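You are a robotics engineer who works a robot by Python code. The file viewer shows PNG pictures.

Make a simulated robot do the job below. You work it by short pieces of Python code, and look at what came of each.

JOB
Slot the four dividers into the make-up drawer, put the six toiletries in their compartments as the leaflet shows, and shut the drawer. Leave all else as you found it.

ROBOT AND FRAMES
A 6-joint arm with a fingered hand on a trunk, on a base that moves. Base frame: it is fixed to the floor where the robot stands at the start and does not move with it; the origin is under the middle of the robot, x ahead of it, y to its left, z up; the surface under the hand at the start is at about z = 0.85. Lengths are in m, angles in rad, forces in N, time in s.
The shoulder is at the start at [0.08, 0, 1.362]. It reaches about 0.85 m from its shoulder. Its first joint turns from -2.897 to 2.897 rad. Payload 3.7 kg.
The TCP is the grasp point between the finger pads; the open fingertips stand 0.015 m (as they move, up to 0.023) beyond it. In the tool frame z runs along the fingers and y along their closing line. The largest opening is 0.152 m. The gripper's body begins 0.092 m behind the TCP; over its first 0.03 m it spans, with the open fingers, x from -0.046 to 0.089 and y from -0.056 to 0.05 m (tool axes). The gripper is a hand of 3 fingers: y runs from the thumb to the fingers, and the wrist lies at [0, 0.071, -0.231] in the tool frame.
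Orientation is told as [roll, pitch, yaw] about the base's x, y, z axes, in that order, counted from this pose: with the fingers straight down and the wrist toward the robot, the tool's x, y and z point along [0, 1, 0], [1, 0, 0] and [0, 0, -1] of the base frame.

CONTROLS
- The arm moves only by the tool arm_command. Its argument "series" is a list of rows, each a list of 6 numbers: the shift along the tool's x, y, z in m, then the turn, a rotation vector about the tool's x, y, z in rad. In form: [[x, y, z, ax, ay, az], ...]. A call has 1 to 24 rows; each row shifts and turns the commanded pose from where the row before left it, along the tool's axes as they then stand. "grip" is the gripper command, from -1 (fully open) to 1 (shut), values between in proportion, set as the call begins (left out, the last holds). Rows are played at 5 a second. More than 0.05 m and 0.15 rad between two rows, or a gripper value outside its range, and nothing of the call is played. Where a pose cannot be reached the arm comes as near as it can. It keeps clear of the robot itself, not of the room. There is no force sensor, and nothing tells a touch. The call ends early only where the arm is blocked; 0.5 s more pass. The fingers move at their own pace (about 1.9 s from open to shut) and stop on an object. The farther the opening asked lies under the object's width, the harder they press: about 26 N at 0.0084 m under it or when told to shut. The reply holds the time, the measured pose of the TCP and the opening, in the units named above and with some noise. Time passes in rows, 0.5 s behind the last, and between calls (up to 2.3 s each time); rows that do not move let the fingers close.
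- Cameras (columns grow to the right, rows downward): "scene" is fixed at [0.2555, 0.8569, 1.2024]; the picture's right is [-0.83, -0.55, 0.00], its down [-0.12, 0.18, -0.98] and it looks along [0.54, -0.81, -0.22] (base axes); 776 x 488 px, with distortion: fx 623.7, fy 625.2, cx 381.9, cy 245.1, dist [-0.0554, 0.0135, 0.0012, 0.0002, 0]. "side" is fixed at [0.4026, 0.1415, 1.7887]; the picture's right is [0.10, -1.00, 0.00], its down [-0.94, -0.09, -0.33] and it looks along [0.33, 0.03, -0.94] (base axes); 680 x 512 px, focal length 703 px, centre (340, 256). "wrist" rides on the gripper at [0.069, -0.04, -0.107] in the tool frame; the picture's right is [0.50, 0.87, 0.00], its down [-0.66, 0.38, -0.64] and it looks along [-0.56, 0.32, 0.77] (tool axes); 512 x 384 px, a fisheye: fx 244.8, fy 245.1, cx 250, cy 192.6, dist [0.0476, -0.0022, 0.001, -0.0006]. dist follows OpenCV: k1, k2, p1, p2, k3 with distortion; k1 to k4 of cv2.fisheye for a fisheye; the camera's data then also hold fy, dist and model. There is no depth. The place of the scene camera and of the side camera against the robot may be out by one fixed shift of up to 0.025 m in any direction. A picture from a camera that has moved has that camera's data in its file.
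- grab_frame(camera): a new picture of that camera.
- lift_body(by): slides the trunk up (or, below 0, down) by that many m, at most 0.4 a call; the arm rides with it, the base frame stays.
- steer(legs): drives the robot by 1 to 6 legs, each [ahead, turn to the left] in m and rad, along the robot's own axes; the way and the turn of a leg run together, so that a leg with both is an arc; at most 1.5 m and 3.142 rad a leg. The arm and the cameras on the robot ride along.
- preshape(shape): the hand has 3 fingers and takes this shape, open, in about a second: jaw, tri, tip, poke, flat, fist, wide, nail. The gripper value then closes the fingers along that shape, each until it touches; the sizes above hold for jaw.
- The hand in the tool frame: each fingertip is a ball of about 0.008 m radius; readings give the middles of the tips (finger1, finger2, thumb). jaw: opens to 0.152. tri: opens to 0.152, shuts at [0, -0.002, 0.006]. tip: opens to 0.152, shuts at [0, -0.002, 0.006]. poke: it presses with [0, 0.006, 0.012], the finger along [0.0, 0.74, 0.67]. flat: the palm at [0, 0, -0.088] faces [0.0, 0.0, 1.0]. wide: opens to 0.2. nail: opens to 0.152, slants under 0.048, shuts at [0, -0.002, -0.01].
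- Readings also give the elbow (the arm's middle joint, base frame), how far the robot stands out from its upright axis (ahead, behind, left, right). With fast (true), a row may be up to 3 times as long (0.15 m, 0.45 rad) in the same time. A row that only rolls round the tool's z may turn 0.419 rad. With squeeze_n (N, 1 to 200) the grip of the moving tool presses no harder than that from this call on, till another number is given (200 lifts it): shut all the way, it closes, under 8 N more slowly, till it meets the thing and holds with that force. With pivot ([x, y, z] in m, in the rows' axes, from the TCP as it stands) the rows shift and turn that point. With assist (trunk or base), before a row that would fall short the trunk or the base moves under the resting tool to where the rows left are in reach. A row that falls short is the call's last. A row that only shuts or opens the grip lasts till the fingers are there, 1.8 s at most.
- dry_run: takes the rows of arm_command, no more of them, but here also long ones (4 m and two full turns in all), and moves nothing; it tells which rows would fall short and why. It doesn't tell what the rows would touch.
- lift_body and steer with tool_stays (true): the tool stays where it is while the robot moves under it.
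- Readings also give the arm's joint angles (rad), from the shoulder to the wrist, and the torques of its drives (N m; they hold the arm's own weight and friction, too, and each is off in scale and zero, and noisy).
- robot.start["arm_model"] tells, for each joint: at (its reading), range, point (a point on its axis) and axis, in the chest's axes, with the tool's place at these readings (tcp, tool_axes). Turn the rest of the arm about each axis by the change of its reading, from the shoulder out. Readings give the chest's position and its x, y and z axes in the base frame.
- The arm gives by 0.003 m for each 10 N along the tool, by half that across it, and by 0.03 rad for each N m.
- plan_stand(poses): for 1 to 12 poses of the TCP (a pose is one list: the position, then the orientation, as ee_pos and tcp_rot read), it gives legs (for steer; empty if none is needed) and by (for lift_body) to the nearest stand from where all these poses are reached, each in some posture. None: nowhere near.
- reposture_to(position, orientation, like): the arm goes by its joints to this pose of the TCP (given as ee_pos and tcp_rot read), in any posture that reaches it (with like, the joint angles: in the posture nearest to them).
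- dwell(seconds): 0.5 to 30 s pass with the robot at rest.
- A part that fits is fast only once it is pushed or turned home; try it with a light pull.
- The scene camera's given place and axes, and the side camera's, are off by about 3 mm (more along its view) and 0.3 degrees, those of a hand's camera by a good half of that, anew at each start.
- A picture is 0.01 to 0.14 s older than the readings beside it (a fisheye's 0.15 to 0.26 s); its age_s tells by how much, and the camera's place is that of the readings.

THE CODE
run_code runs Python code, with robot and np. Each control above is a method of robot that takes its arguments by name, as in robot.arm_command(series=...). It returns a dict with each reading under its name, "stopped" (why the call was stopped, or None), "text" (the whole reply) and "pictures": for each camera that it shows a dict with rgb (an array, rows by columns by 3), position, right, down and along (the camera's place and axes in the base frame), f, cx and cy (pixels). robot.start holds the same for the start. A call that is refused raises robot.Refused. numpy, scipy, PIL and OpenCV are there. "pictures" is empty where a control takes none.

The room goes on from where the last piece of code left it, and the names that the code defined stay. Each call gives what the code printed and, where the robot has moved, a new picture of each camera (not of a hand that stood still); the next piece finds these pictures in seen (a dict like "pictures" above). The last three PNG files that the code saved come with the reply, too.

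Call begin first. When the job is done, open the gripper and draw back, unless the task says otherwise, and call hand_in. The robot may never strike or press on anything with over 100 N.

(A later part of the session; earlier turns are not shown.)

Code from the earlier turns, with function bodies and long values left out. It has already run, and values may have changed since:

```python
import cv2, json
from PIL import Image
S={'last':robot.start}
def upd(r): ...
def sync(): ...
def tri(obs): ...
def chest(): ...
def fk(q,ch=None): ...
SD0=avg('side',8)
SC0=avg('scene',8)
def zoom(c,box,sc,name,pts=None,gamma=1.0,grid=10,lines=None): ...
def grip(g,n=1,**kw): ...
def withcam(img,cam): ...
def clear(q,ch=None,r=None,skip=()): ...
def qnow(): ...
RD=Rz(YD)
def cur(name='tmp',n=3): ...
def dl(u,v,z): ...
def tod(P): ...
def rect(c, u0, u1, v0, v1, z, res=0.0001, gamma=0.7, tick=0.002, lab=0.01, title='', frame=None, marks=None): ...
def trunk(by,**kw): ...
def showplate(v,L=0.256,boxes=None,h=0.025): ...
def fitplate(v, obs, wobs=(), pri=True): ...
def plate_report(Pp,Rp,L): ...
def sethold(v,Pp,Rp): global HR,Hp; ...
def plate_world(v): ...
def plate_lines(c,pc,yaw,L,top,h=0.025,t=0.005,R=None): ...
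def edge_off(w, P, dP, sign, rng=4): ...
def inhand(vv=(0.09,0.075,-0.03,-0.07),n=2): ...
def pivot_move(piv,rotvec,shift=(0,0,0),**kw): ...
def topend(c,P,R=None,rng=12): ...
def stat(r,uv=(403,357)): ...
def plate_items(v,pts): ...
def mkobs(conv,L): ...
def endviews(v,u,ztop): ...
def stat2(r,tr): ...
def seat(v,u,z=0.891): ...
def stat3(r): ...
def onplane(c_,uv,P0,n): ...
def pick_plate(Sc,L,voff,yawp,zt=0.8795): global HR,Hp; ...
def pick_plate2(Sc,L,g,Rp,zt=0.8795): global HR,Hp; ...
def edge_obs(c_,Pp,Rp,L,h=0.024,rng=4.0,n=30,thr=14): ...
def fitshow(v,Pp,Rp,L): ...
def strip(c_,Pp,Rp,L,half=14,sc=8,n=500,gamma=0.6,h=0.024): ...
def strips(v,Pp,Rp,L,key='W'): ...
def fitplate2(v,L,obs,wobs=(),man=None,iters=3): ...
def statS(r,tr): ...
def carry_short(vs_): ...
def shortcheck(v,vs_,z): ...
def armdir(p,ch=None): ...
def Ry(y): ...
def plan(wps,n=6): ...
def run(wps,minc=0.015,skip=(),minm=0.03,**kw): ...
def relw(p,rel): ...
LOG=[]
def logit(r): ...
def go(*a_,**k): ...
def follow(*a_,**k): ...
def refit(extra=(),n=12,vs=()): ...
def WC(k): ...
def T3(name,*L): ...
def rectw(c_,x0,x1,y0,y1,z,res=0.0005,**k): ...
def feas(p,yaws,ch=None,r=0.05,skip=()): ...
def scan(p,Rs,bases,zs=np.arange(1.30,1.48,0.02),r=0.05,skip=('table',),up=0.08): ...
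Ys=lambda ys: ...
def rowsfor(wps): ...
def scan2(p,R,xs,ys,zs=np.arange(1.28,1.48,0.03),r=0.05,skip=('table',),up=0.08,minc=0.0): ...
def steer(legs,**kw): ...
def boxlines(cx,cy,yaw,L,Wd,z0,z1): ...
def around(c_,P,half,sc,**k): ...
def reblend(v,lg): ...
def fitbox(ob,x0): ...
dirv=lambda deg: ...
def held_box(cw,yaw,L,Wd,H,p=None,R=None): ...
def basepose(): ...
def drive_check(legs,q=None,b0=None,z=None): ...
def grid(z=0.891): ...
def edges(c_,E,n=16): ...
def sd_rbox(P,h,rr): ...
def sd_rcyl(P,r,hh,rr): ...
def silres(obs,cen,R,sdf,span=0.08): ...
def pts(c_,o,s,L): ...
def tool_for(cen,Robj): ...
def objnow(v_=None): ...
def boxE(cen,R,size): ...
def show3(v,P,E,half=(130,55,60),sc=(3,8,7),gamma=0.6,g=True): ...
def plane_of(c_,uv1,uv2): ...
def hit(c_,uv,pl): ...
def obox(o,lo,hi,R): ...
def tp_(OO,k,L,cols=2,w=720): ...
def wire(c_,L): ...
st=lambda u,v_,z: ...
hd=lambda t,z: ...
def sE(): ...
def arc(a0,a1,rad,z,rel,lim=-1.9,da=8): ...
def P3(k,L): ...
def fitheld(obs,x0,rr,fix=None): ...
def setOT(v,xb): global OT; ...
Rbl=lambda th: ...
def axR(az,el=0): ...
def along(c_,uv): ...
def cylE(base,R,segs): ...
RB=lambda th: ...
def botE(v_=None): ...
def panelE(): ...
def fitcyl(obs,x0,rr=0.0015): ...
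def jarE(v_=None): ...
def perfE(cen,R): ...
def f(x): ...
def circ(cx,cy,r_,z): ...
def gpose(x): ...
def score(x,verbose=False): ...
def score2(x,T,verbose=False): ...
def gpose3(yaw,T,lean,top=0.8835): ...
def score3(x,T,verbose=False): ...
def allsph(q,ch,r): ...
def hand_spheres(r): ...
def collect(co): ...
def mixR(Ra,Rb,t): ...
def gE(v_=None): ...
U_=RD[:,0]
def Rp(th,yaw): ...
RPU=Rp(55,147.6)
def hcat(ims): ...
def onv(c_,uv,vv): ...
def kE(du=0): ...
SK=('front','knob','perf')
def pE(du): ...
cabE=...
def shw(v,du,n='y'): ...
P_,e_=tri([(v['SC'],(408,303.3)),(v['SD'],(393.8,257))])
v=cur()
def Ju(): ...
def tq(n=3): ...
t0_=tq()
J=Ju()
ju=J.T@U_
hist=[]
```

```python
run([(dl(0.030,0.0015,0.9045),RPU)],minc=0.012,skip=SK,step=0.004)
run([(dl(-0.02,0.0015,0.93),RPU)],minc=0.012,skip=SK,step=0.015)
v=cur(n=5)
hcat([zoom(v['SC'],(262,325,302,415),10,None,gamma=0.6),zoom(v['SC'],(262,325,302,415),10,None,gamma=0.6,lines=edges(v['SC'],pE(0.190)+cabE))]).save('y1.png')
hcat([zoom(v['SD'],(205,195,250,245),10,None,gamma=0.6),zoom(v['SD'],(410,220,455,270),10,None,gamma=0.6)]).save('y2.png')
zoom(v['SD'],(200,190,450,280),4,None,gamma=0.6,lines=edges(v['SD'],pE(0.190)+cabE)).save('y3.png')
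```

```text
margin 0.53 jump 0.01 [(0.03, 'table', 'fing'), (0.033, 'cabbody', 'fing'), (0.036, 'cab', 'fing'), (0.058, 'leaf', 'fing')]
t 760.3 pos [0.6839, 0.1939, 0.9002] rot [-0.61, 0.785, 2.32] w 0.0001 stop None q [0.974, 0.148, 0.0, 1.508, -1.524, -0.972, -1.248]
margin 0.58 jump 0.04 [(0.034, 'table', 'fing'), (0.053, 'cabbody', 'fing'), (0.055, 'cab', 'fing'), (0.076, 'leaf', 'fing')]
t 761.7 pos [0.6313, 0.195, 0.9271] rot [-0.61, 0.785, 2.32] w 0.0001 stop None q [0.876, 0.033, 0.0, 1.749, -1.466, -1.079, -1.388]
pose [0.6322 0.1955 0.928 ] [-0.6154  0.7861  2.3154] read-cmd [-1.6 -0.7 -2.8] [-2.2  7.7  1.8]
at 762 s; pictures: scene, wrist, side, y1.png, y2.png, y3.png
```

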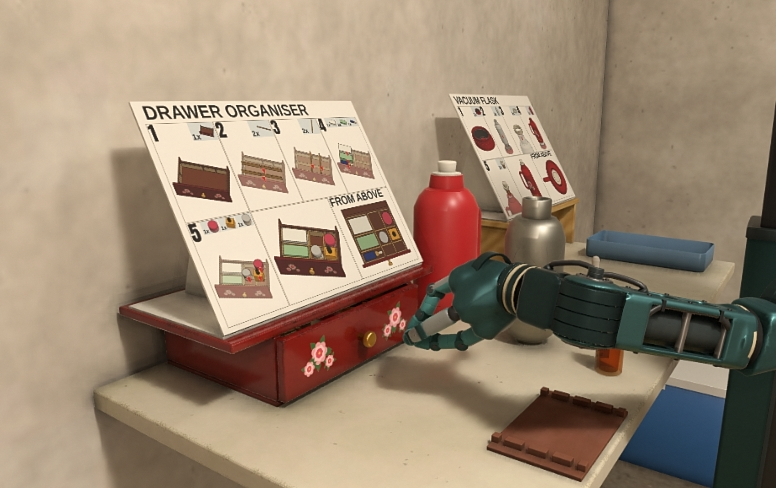

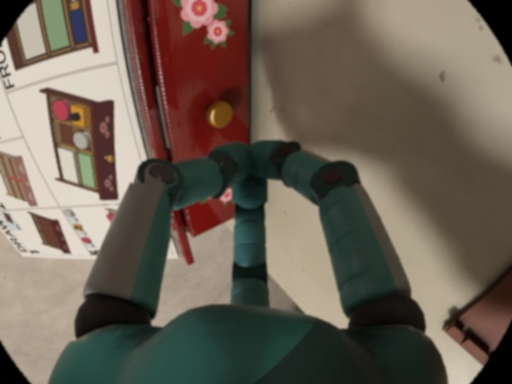

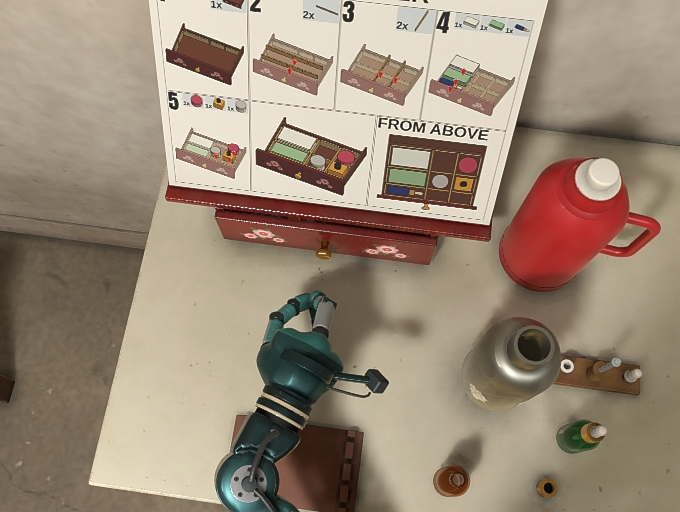

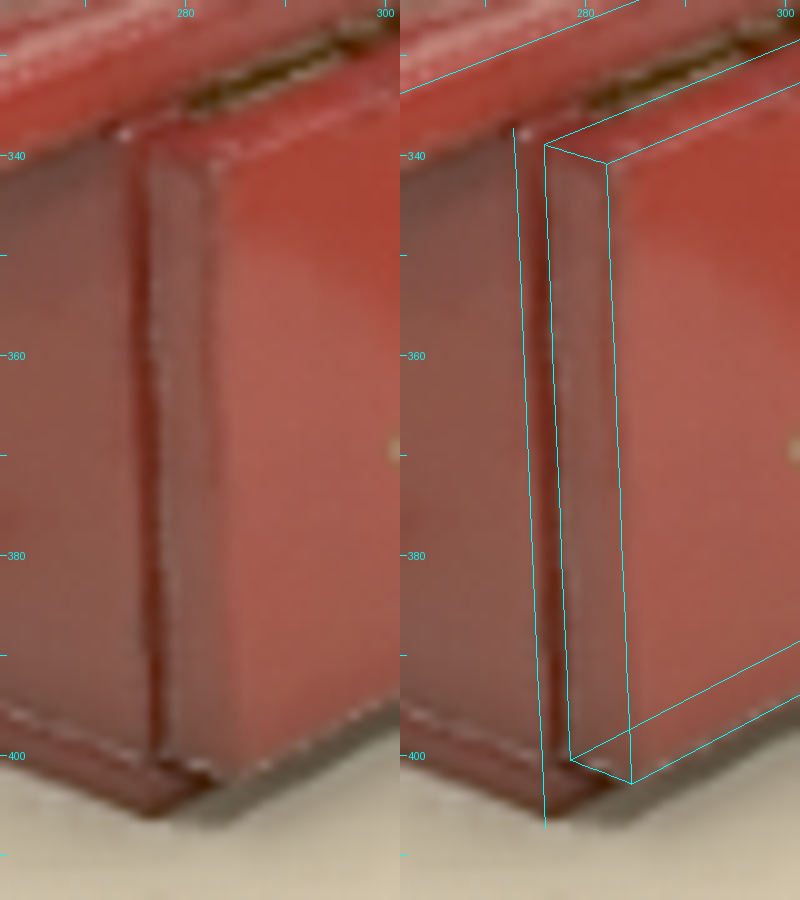

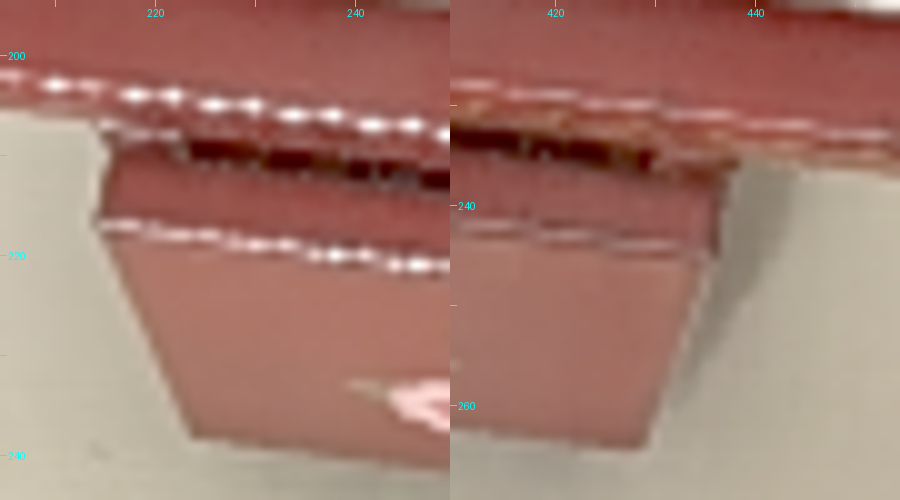

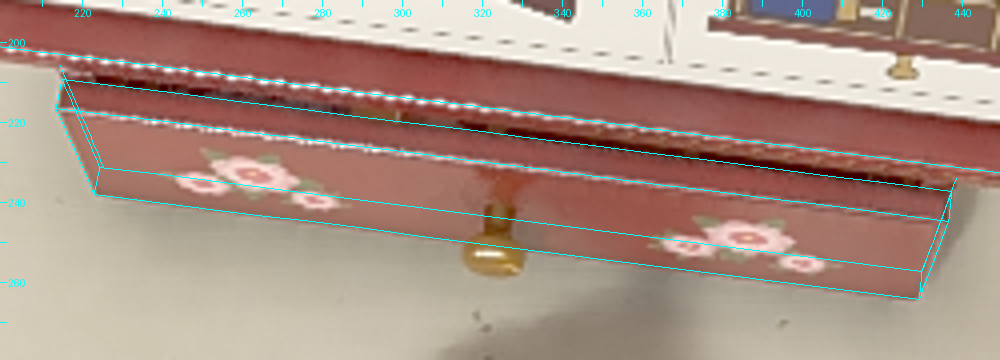

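```python
vsh=v
run([(dl(0.028,0.0015,0.9045),RPU)],minc=0.012,skip=SK,step=0.012)
run([(dl(0.036,0.0015,0.9045),RPU)],minc=0.012,skip=SK,step=0.002)
t0_=tq(2);hist=[]
for u in (0.042,0.045,0.047,0.049):
    run([(dl(u,0.0015,0.9045),RPU)],minc=0.012,skip=SK,step=0.0015)
    dt=np.array(S['last']['joint torques'])-t0_;F=ju@dt/(ju@ju);print('u',u,'F %.1f'%F,tod(np.array(S['last']['ee_pos'])))
    if F>14: break
run([(dl(0.030,0.0015,0.9045),RPU)],minc=0.012,skip=SK,step=0.005)
run([(dl(-0.02,0.0015,0.93),RPU)],minc=0.012,skip=SK,step=0.015)
v=cur(n=5)
hcat([zoom(vsh['SC'],(262,325,302,415),10,None,gamma=0.6),zoom(v['SC'],(262,325,302,415),10,None,gamma=0.6)]).save('z1.png')
def shift(A,B,box):
    x0,y0,x1,y1=box;f=lambda c_:np.asarray(c_['rgb'],np.float32)[y0:y1,x0:x1].mean(2)
    Wm=np.eye(2,3,dtype=np.float32);cv2.findTransformECC(f(A),f(B),Wm,cv2.MOTION_TRANSLATION,(3,100,1e-6),None,1);return Wm[:,2]
print('flower px shift scene',shift(vsh['SC'],v['SC'],(298,335,342,382)),'side',shift(vsh['SD'],v['SD'],(238,222,290,246)))
print('leaflet px shift',shift(vsh['SD'],v['SD'],(180,110,480,200)))
```

```text
margin 0.56 jump 0.04 [(0.03, 'table', 'fing'), (0.047, 'cabbody', 'fing'), (0.05, 'cab', 'fing'), (0.071, 'leaf', 'fing')]
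t 763.6 pos [0.6804, 0.1938, 0.9027] rot [-0.61, 0.785, 2.32] w 0.0001 stop None q [0.972, 0.141, 0.0, 1.522, -1.52, -0.976, -1.257]
margin 0.55 jump 0.00 [(0.03, 'table', 'fing'), (0.039, 'cabbody', 'fing'), (0.042, 'cab', 'fing'), (0.064, 'leaf', 'fing')]
t 764.8 pos [0.6886, 0.1947, 0.9019] rot [-0.61, 0.785, 2.32] w 0.0001 stop None q [0.983, 0.162, 0.0, 1.491, -1.524, -0.963, -1.246]
margin 0.53 jump 0.00 [(0.03, 'table', 'fing'), (0.033, 'cabbody', 'fing'), (0.036, 'cab', 'fing'), (0.058, 'leaf', 'fing')]
t 766.8 pos [0.6908, 0.1926, 0.902] rot [-0.61, 0.784, 2.321] w 0.0001 stop None q [0.988, 0.171, 0.0, 1.478, -1.525, -0.958, -1.243]
u 0.042 F 7.5 [0.0378 0.0009 0.902 ]
margin 0.53 jump 0.00 [(0.03, 'cabbody', 'fing'), (0.03, 'table', 'fing'), (0.033, 'cab', 'fing'), (0.055, 'leaf', 'fing')]
t 767.4 pos [0.6913, 0.1924, 0.9022] rot [-0.609, 0.783, 2.321] w 0.0001 stop None q [0.991, 0.175, 0.0, 1.473, -1.525, -0.956, -1.244]
u 0.045 F 12.3 [0.0383 0.0007 0.9022]
margin 0.52 jump 0.00 [(0.028, 'cabbody', 'fing'), (0.03, 'table', 'fing'), (0.032, 'cab', 'fing'), (0.053, 'leaf', 'fing')]
t 768.0 pos [0.6918, 0.1933, 0.9021] rot [-0.608, 0.783, 2.323] w 0.0001 stop None q [0.993, 0.176, 0.0, 1.47, -1.524, -0.955, -1.246]
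u 0.047 F 18.2 [0.0388 0.0016 0.9021]
margin 0.53 jump 0.01 [(0.03, 'cabbody', 'fing'), (0.03, 'table', 'fing'), (0.034, 'cab', 'fing'), (0.056, 'leaf', 'fing')]
t 769.2 pos [0.6837, 0.1928, 0.9014] rot [-0.611, 0.783, 2.32] w 0.0001 stop None q [0.974, 0.147, 0.0, 1.511, -1.522, -0.974, -1.251]
margin 0.58 jump 0.04 [(0.034, 'table', 'fing'), (0.053, 'cabbody', 'fing'), (0.055, 'cab', 'fing'), (0.076, 'leaf', 'fing')]
t 770.5 pos [0.6323, 0.1946, 0.9269] rot [-0.611, 0.783, 2.32] w 0.0001 stop None q [0.876, 0.033, 0.0, 1.749, -1.466, -1.079, -1.388]
pose [0.6322 0.1954 0.9281] [-0.6157  0.7856  2.3154] read-cmd [-1.1 -1.1 -2.9] [-0.3  8.6  2.5]
flower px shift scene [-0.0021  0.0027] side [ 0.0033 -0.0004]
leaflet px shift [-0.0001  0.0003]
at 771 s; pictures: scene, wrist, side, z1.png
```

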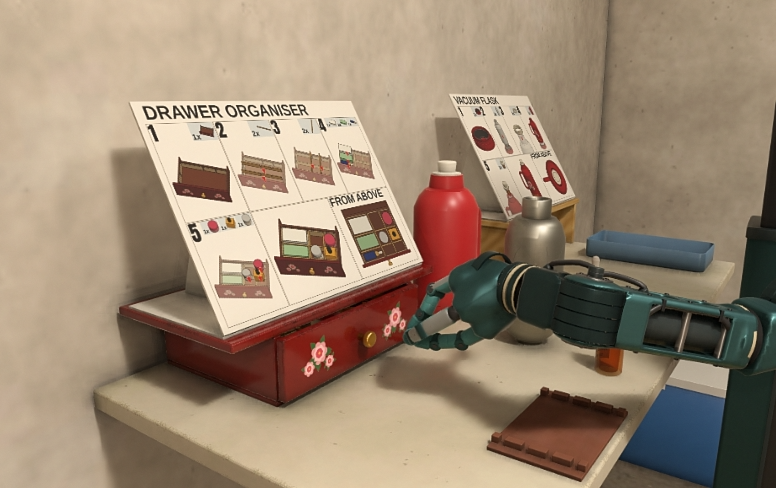

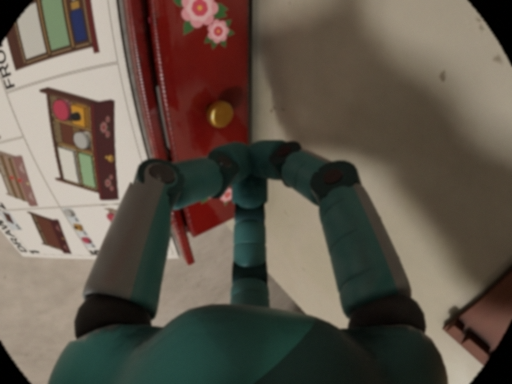

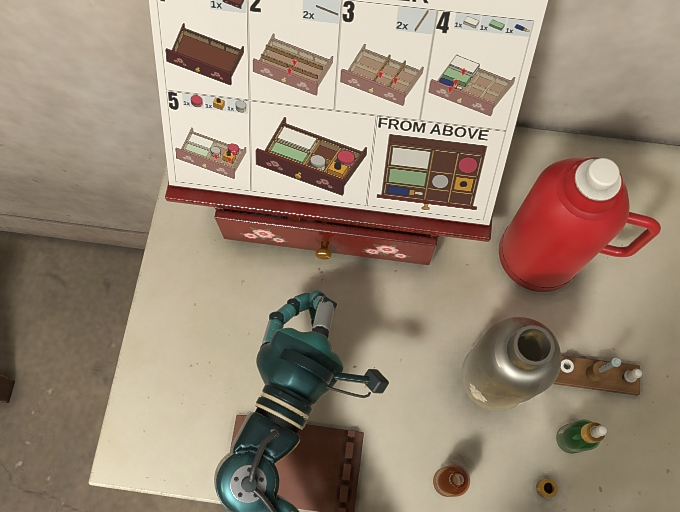

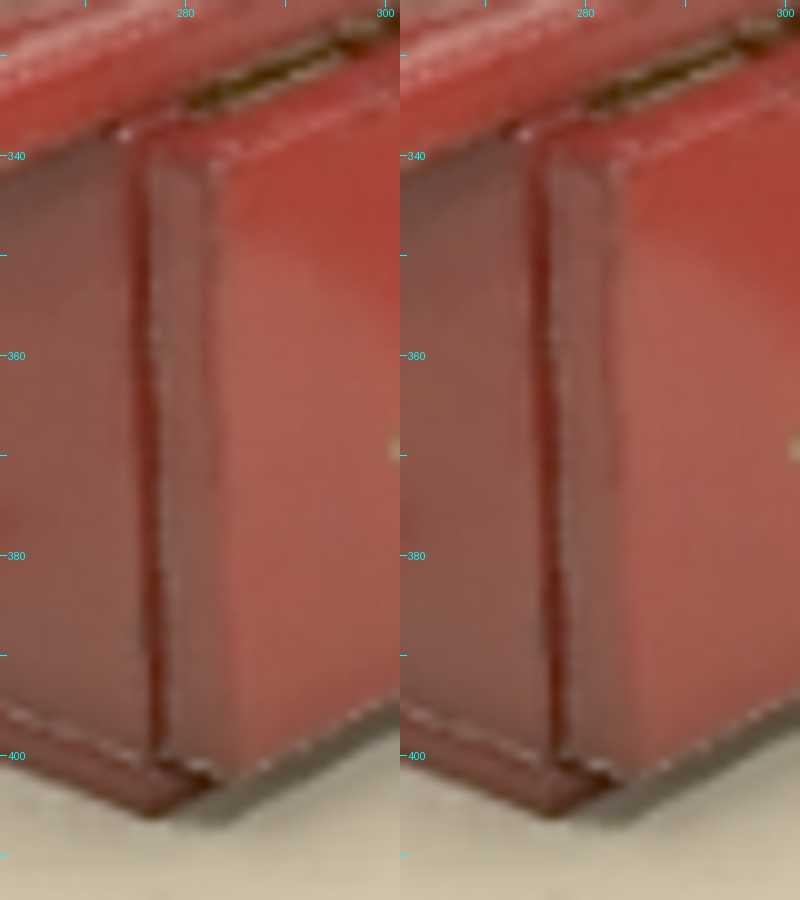

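```python
run([(dl(-0.10,0.01,1.0),RPU),(dl(-0.19,0.03,1.03),RPU)],minc=0.02,skip=SK,step=0.03)
trunk(0.13);LOG.clear();sync()
print(clear(qnow(),r=0.084,skip=SK)[:4])
grip(-1.0,squeeze_n=200)
upd(robot.dwell(seconds=2))
v=cur()
def rgb(c_): return np.asarray(c_['rgb'] if isinstance(c_,dict) else c_)
a_=Image.fromarray(rgb(SD0).astype(np.uint8));b_=Image.fromarray(rgb(v['SD']).astype(np.uint8));hcat([a_,b_]).save('y1.png')
a_=Image.fromarray(rgb(SC0).astype(np.uint8));b_=Image.fromarray(rgb(v['SC']).astype(np.uint8));hcat([a_,b_]).save('y2.png')
d1=np.clip(np.abs(rgb(SD0).astype(float)-rgb(v['SD'])).mean(2)*4,0,255).astype(np.uint8);d2=np.clip(np.abs(rgb(SC0).astype(float)-rgb(v['SC'])).mean(2)*4,0,255).astype(np.uint8)
hcat([Image.fromarray(d1).convert('RGB'),Image.fromarray(d2).convert('RGB')]).save('y3.png')
print('drawer shift px',shift(vsh['SC'],v['SC'],(298,335,342,382)))
```

```text
margin 0.30 jump 0.07 [(0.067, 'table', 'fing'), (0.097, 'flask', 'cam'), (0.103, 'amber', 'cam'), (0.108, 'cab', 'fing')]
t 773.1 pos [0.4644, 0.2297, 1.0275] rot [-0.615, 0.784, 2.315] w 0.0001 stop None q [0.288, -0.07, 0.0, 2.258, -1.632, -1.635, -1.772]
t 775.2 pos [0.4637, 0.2312, 1.1564] rot [-0.612, 0.785, 2.317] w 0.0001 stop None q [0.288, -0.07, 0.0, 2.26, -1.63, -1.634, -1.773]
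chest dz 0.1299999999999999
read-cmd [-0.7321 -0.0132 -3.6   ]
[(0.21, 'amber', 'fing'), (0.227, 'flask', 'fing'), (0.235, 'table', 'fing'), (0.318, 'green', 'fore')]
w 0.1511 [[0.0731, 0.0415, 0.0055], [-0.0725, 0.0413, 0.0065], [-0.0001, -0.0846, 0.0058]] None
pose [0.4637 0.2312 1.1565] [-0.6132  0.7856  2.3177] read-cmd [ 0.8 -1.2 -0.2] [ 0.2 -1.7  2.4]
drawer shift px [ 0.0122 -0.0075]
at 779 s; pictures: scene, wrist, side, y1.png, y2.png, y3.png
```

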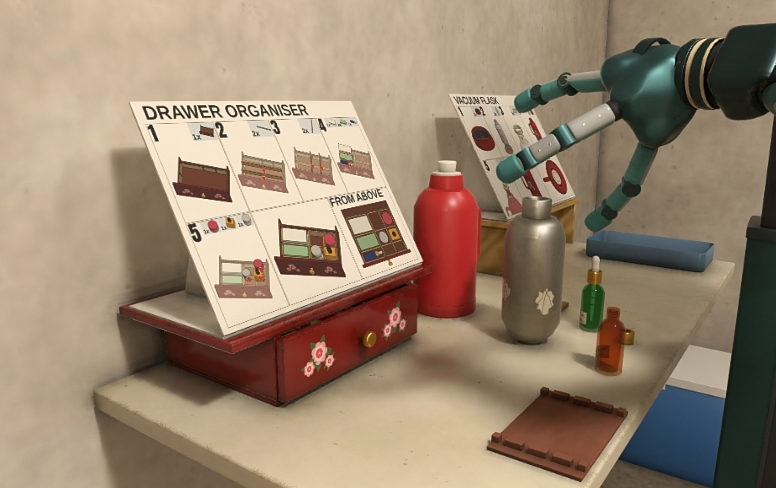

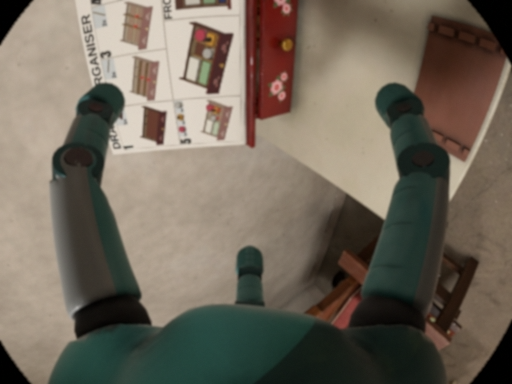

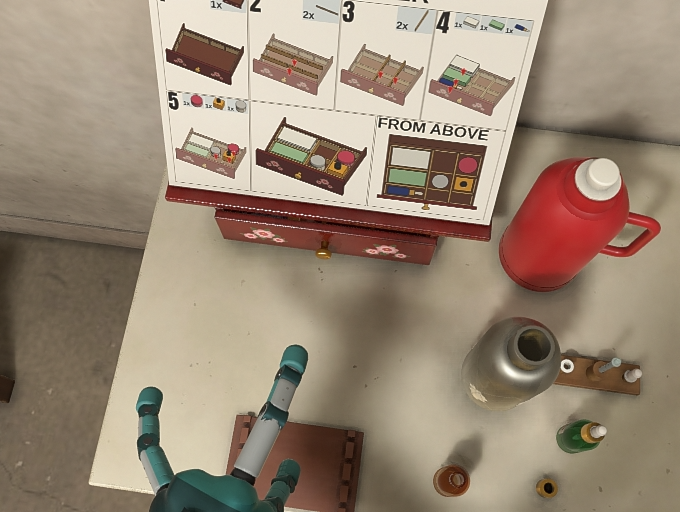

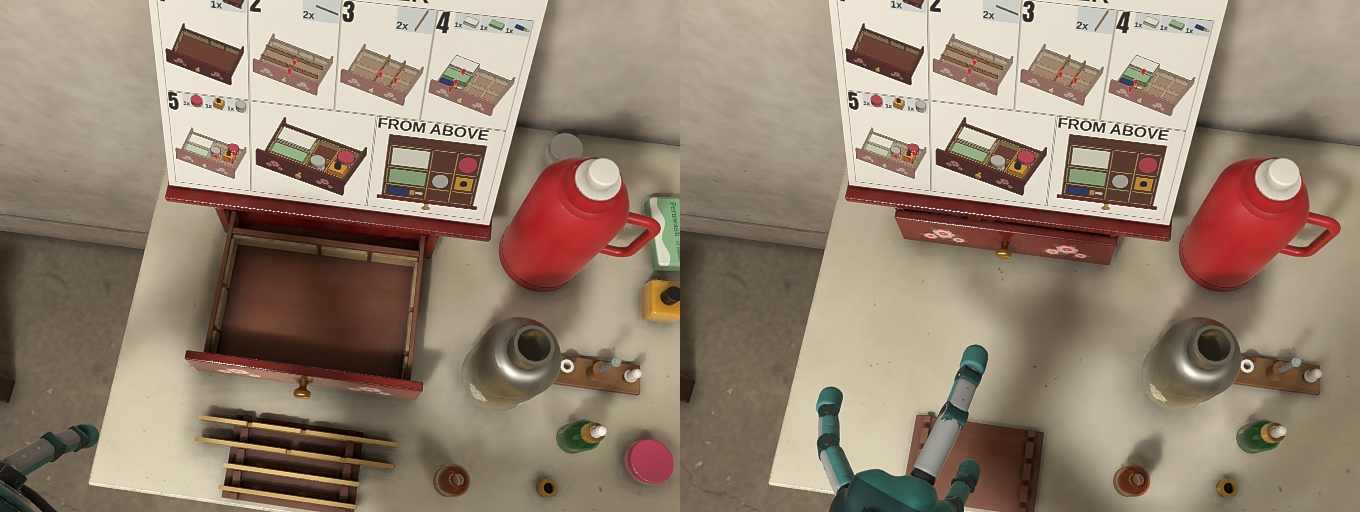

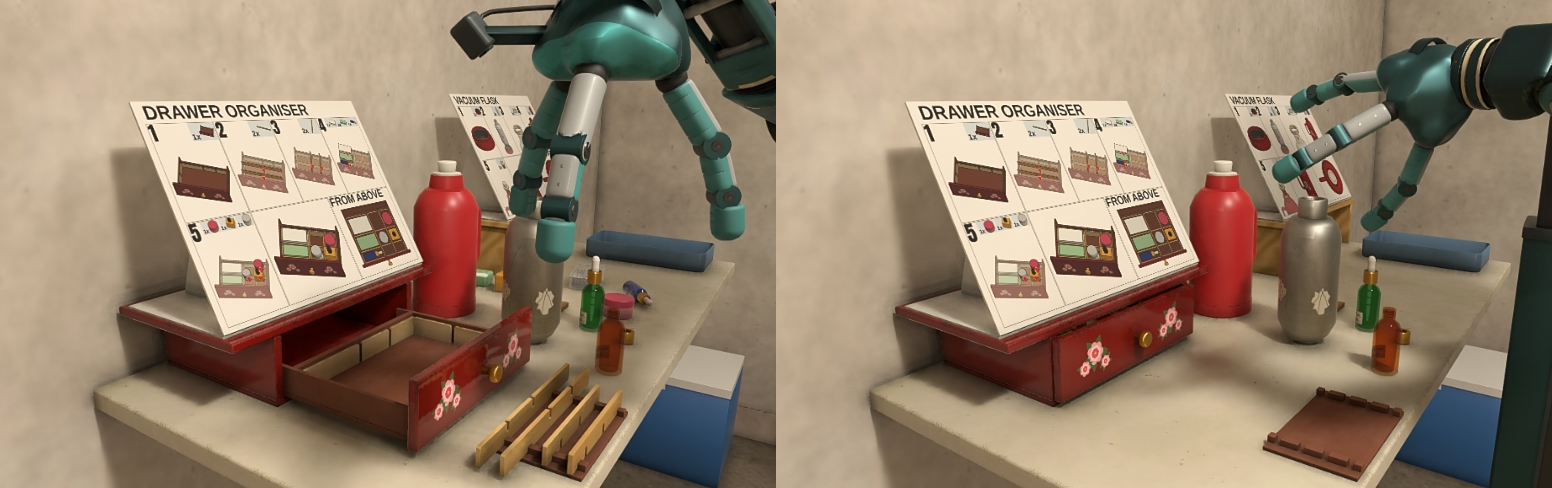

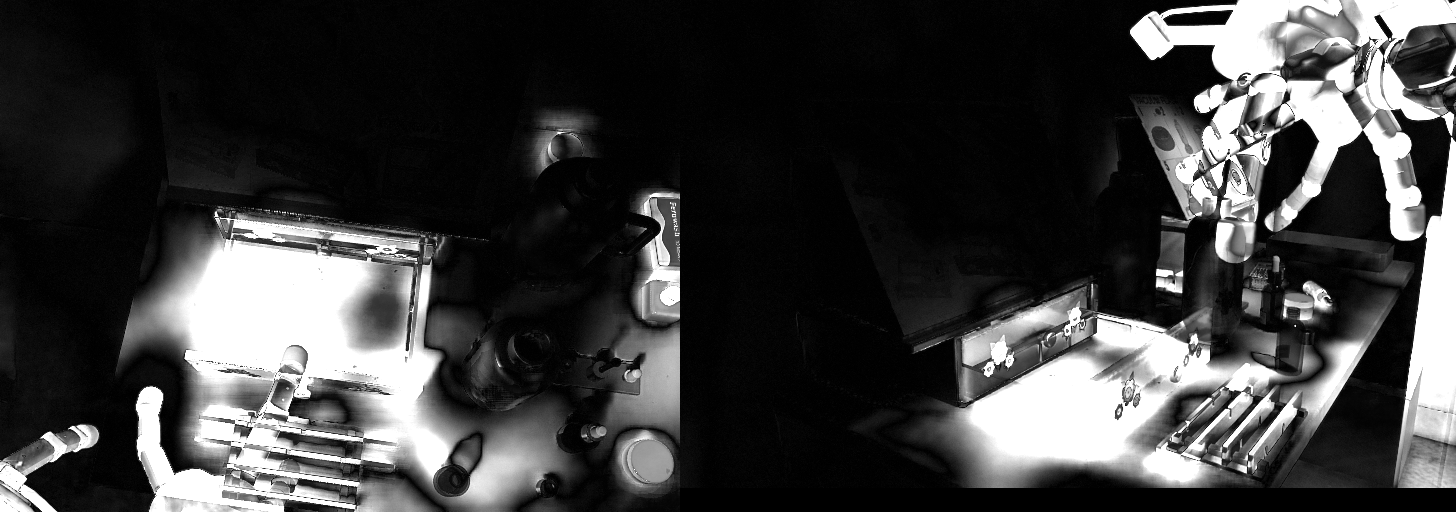

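Request:
hand_in()

```text
Handed in.
```

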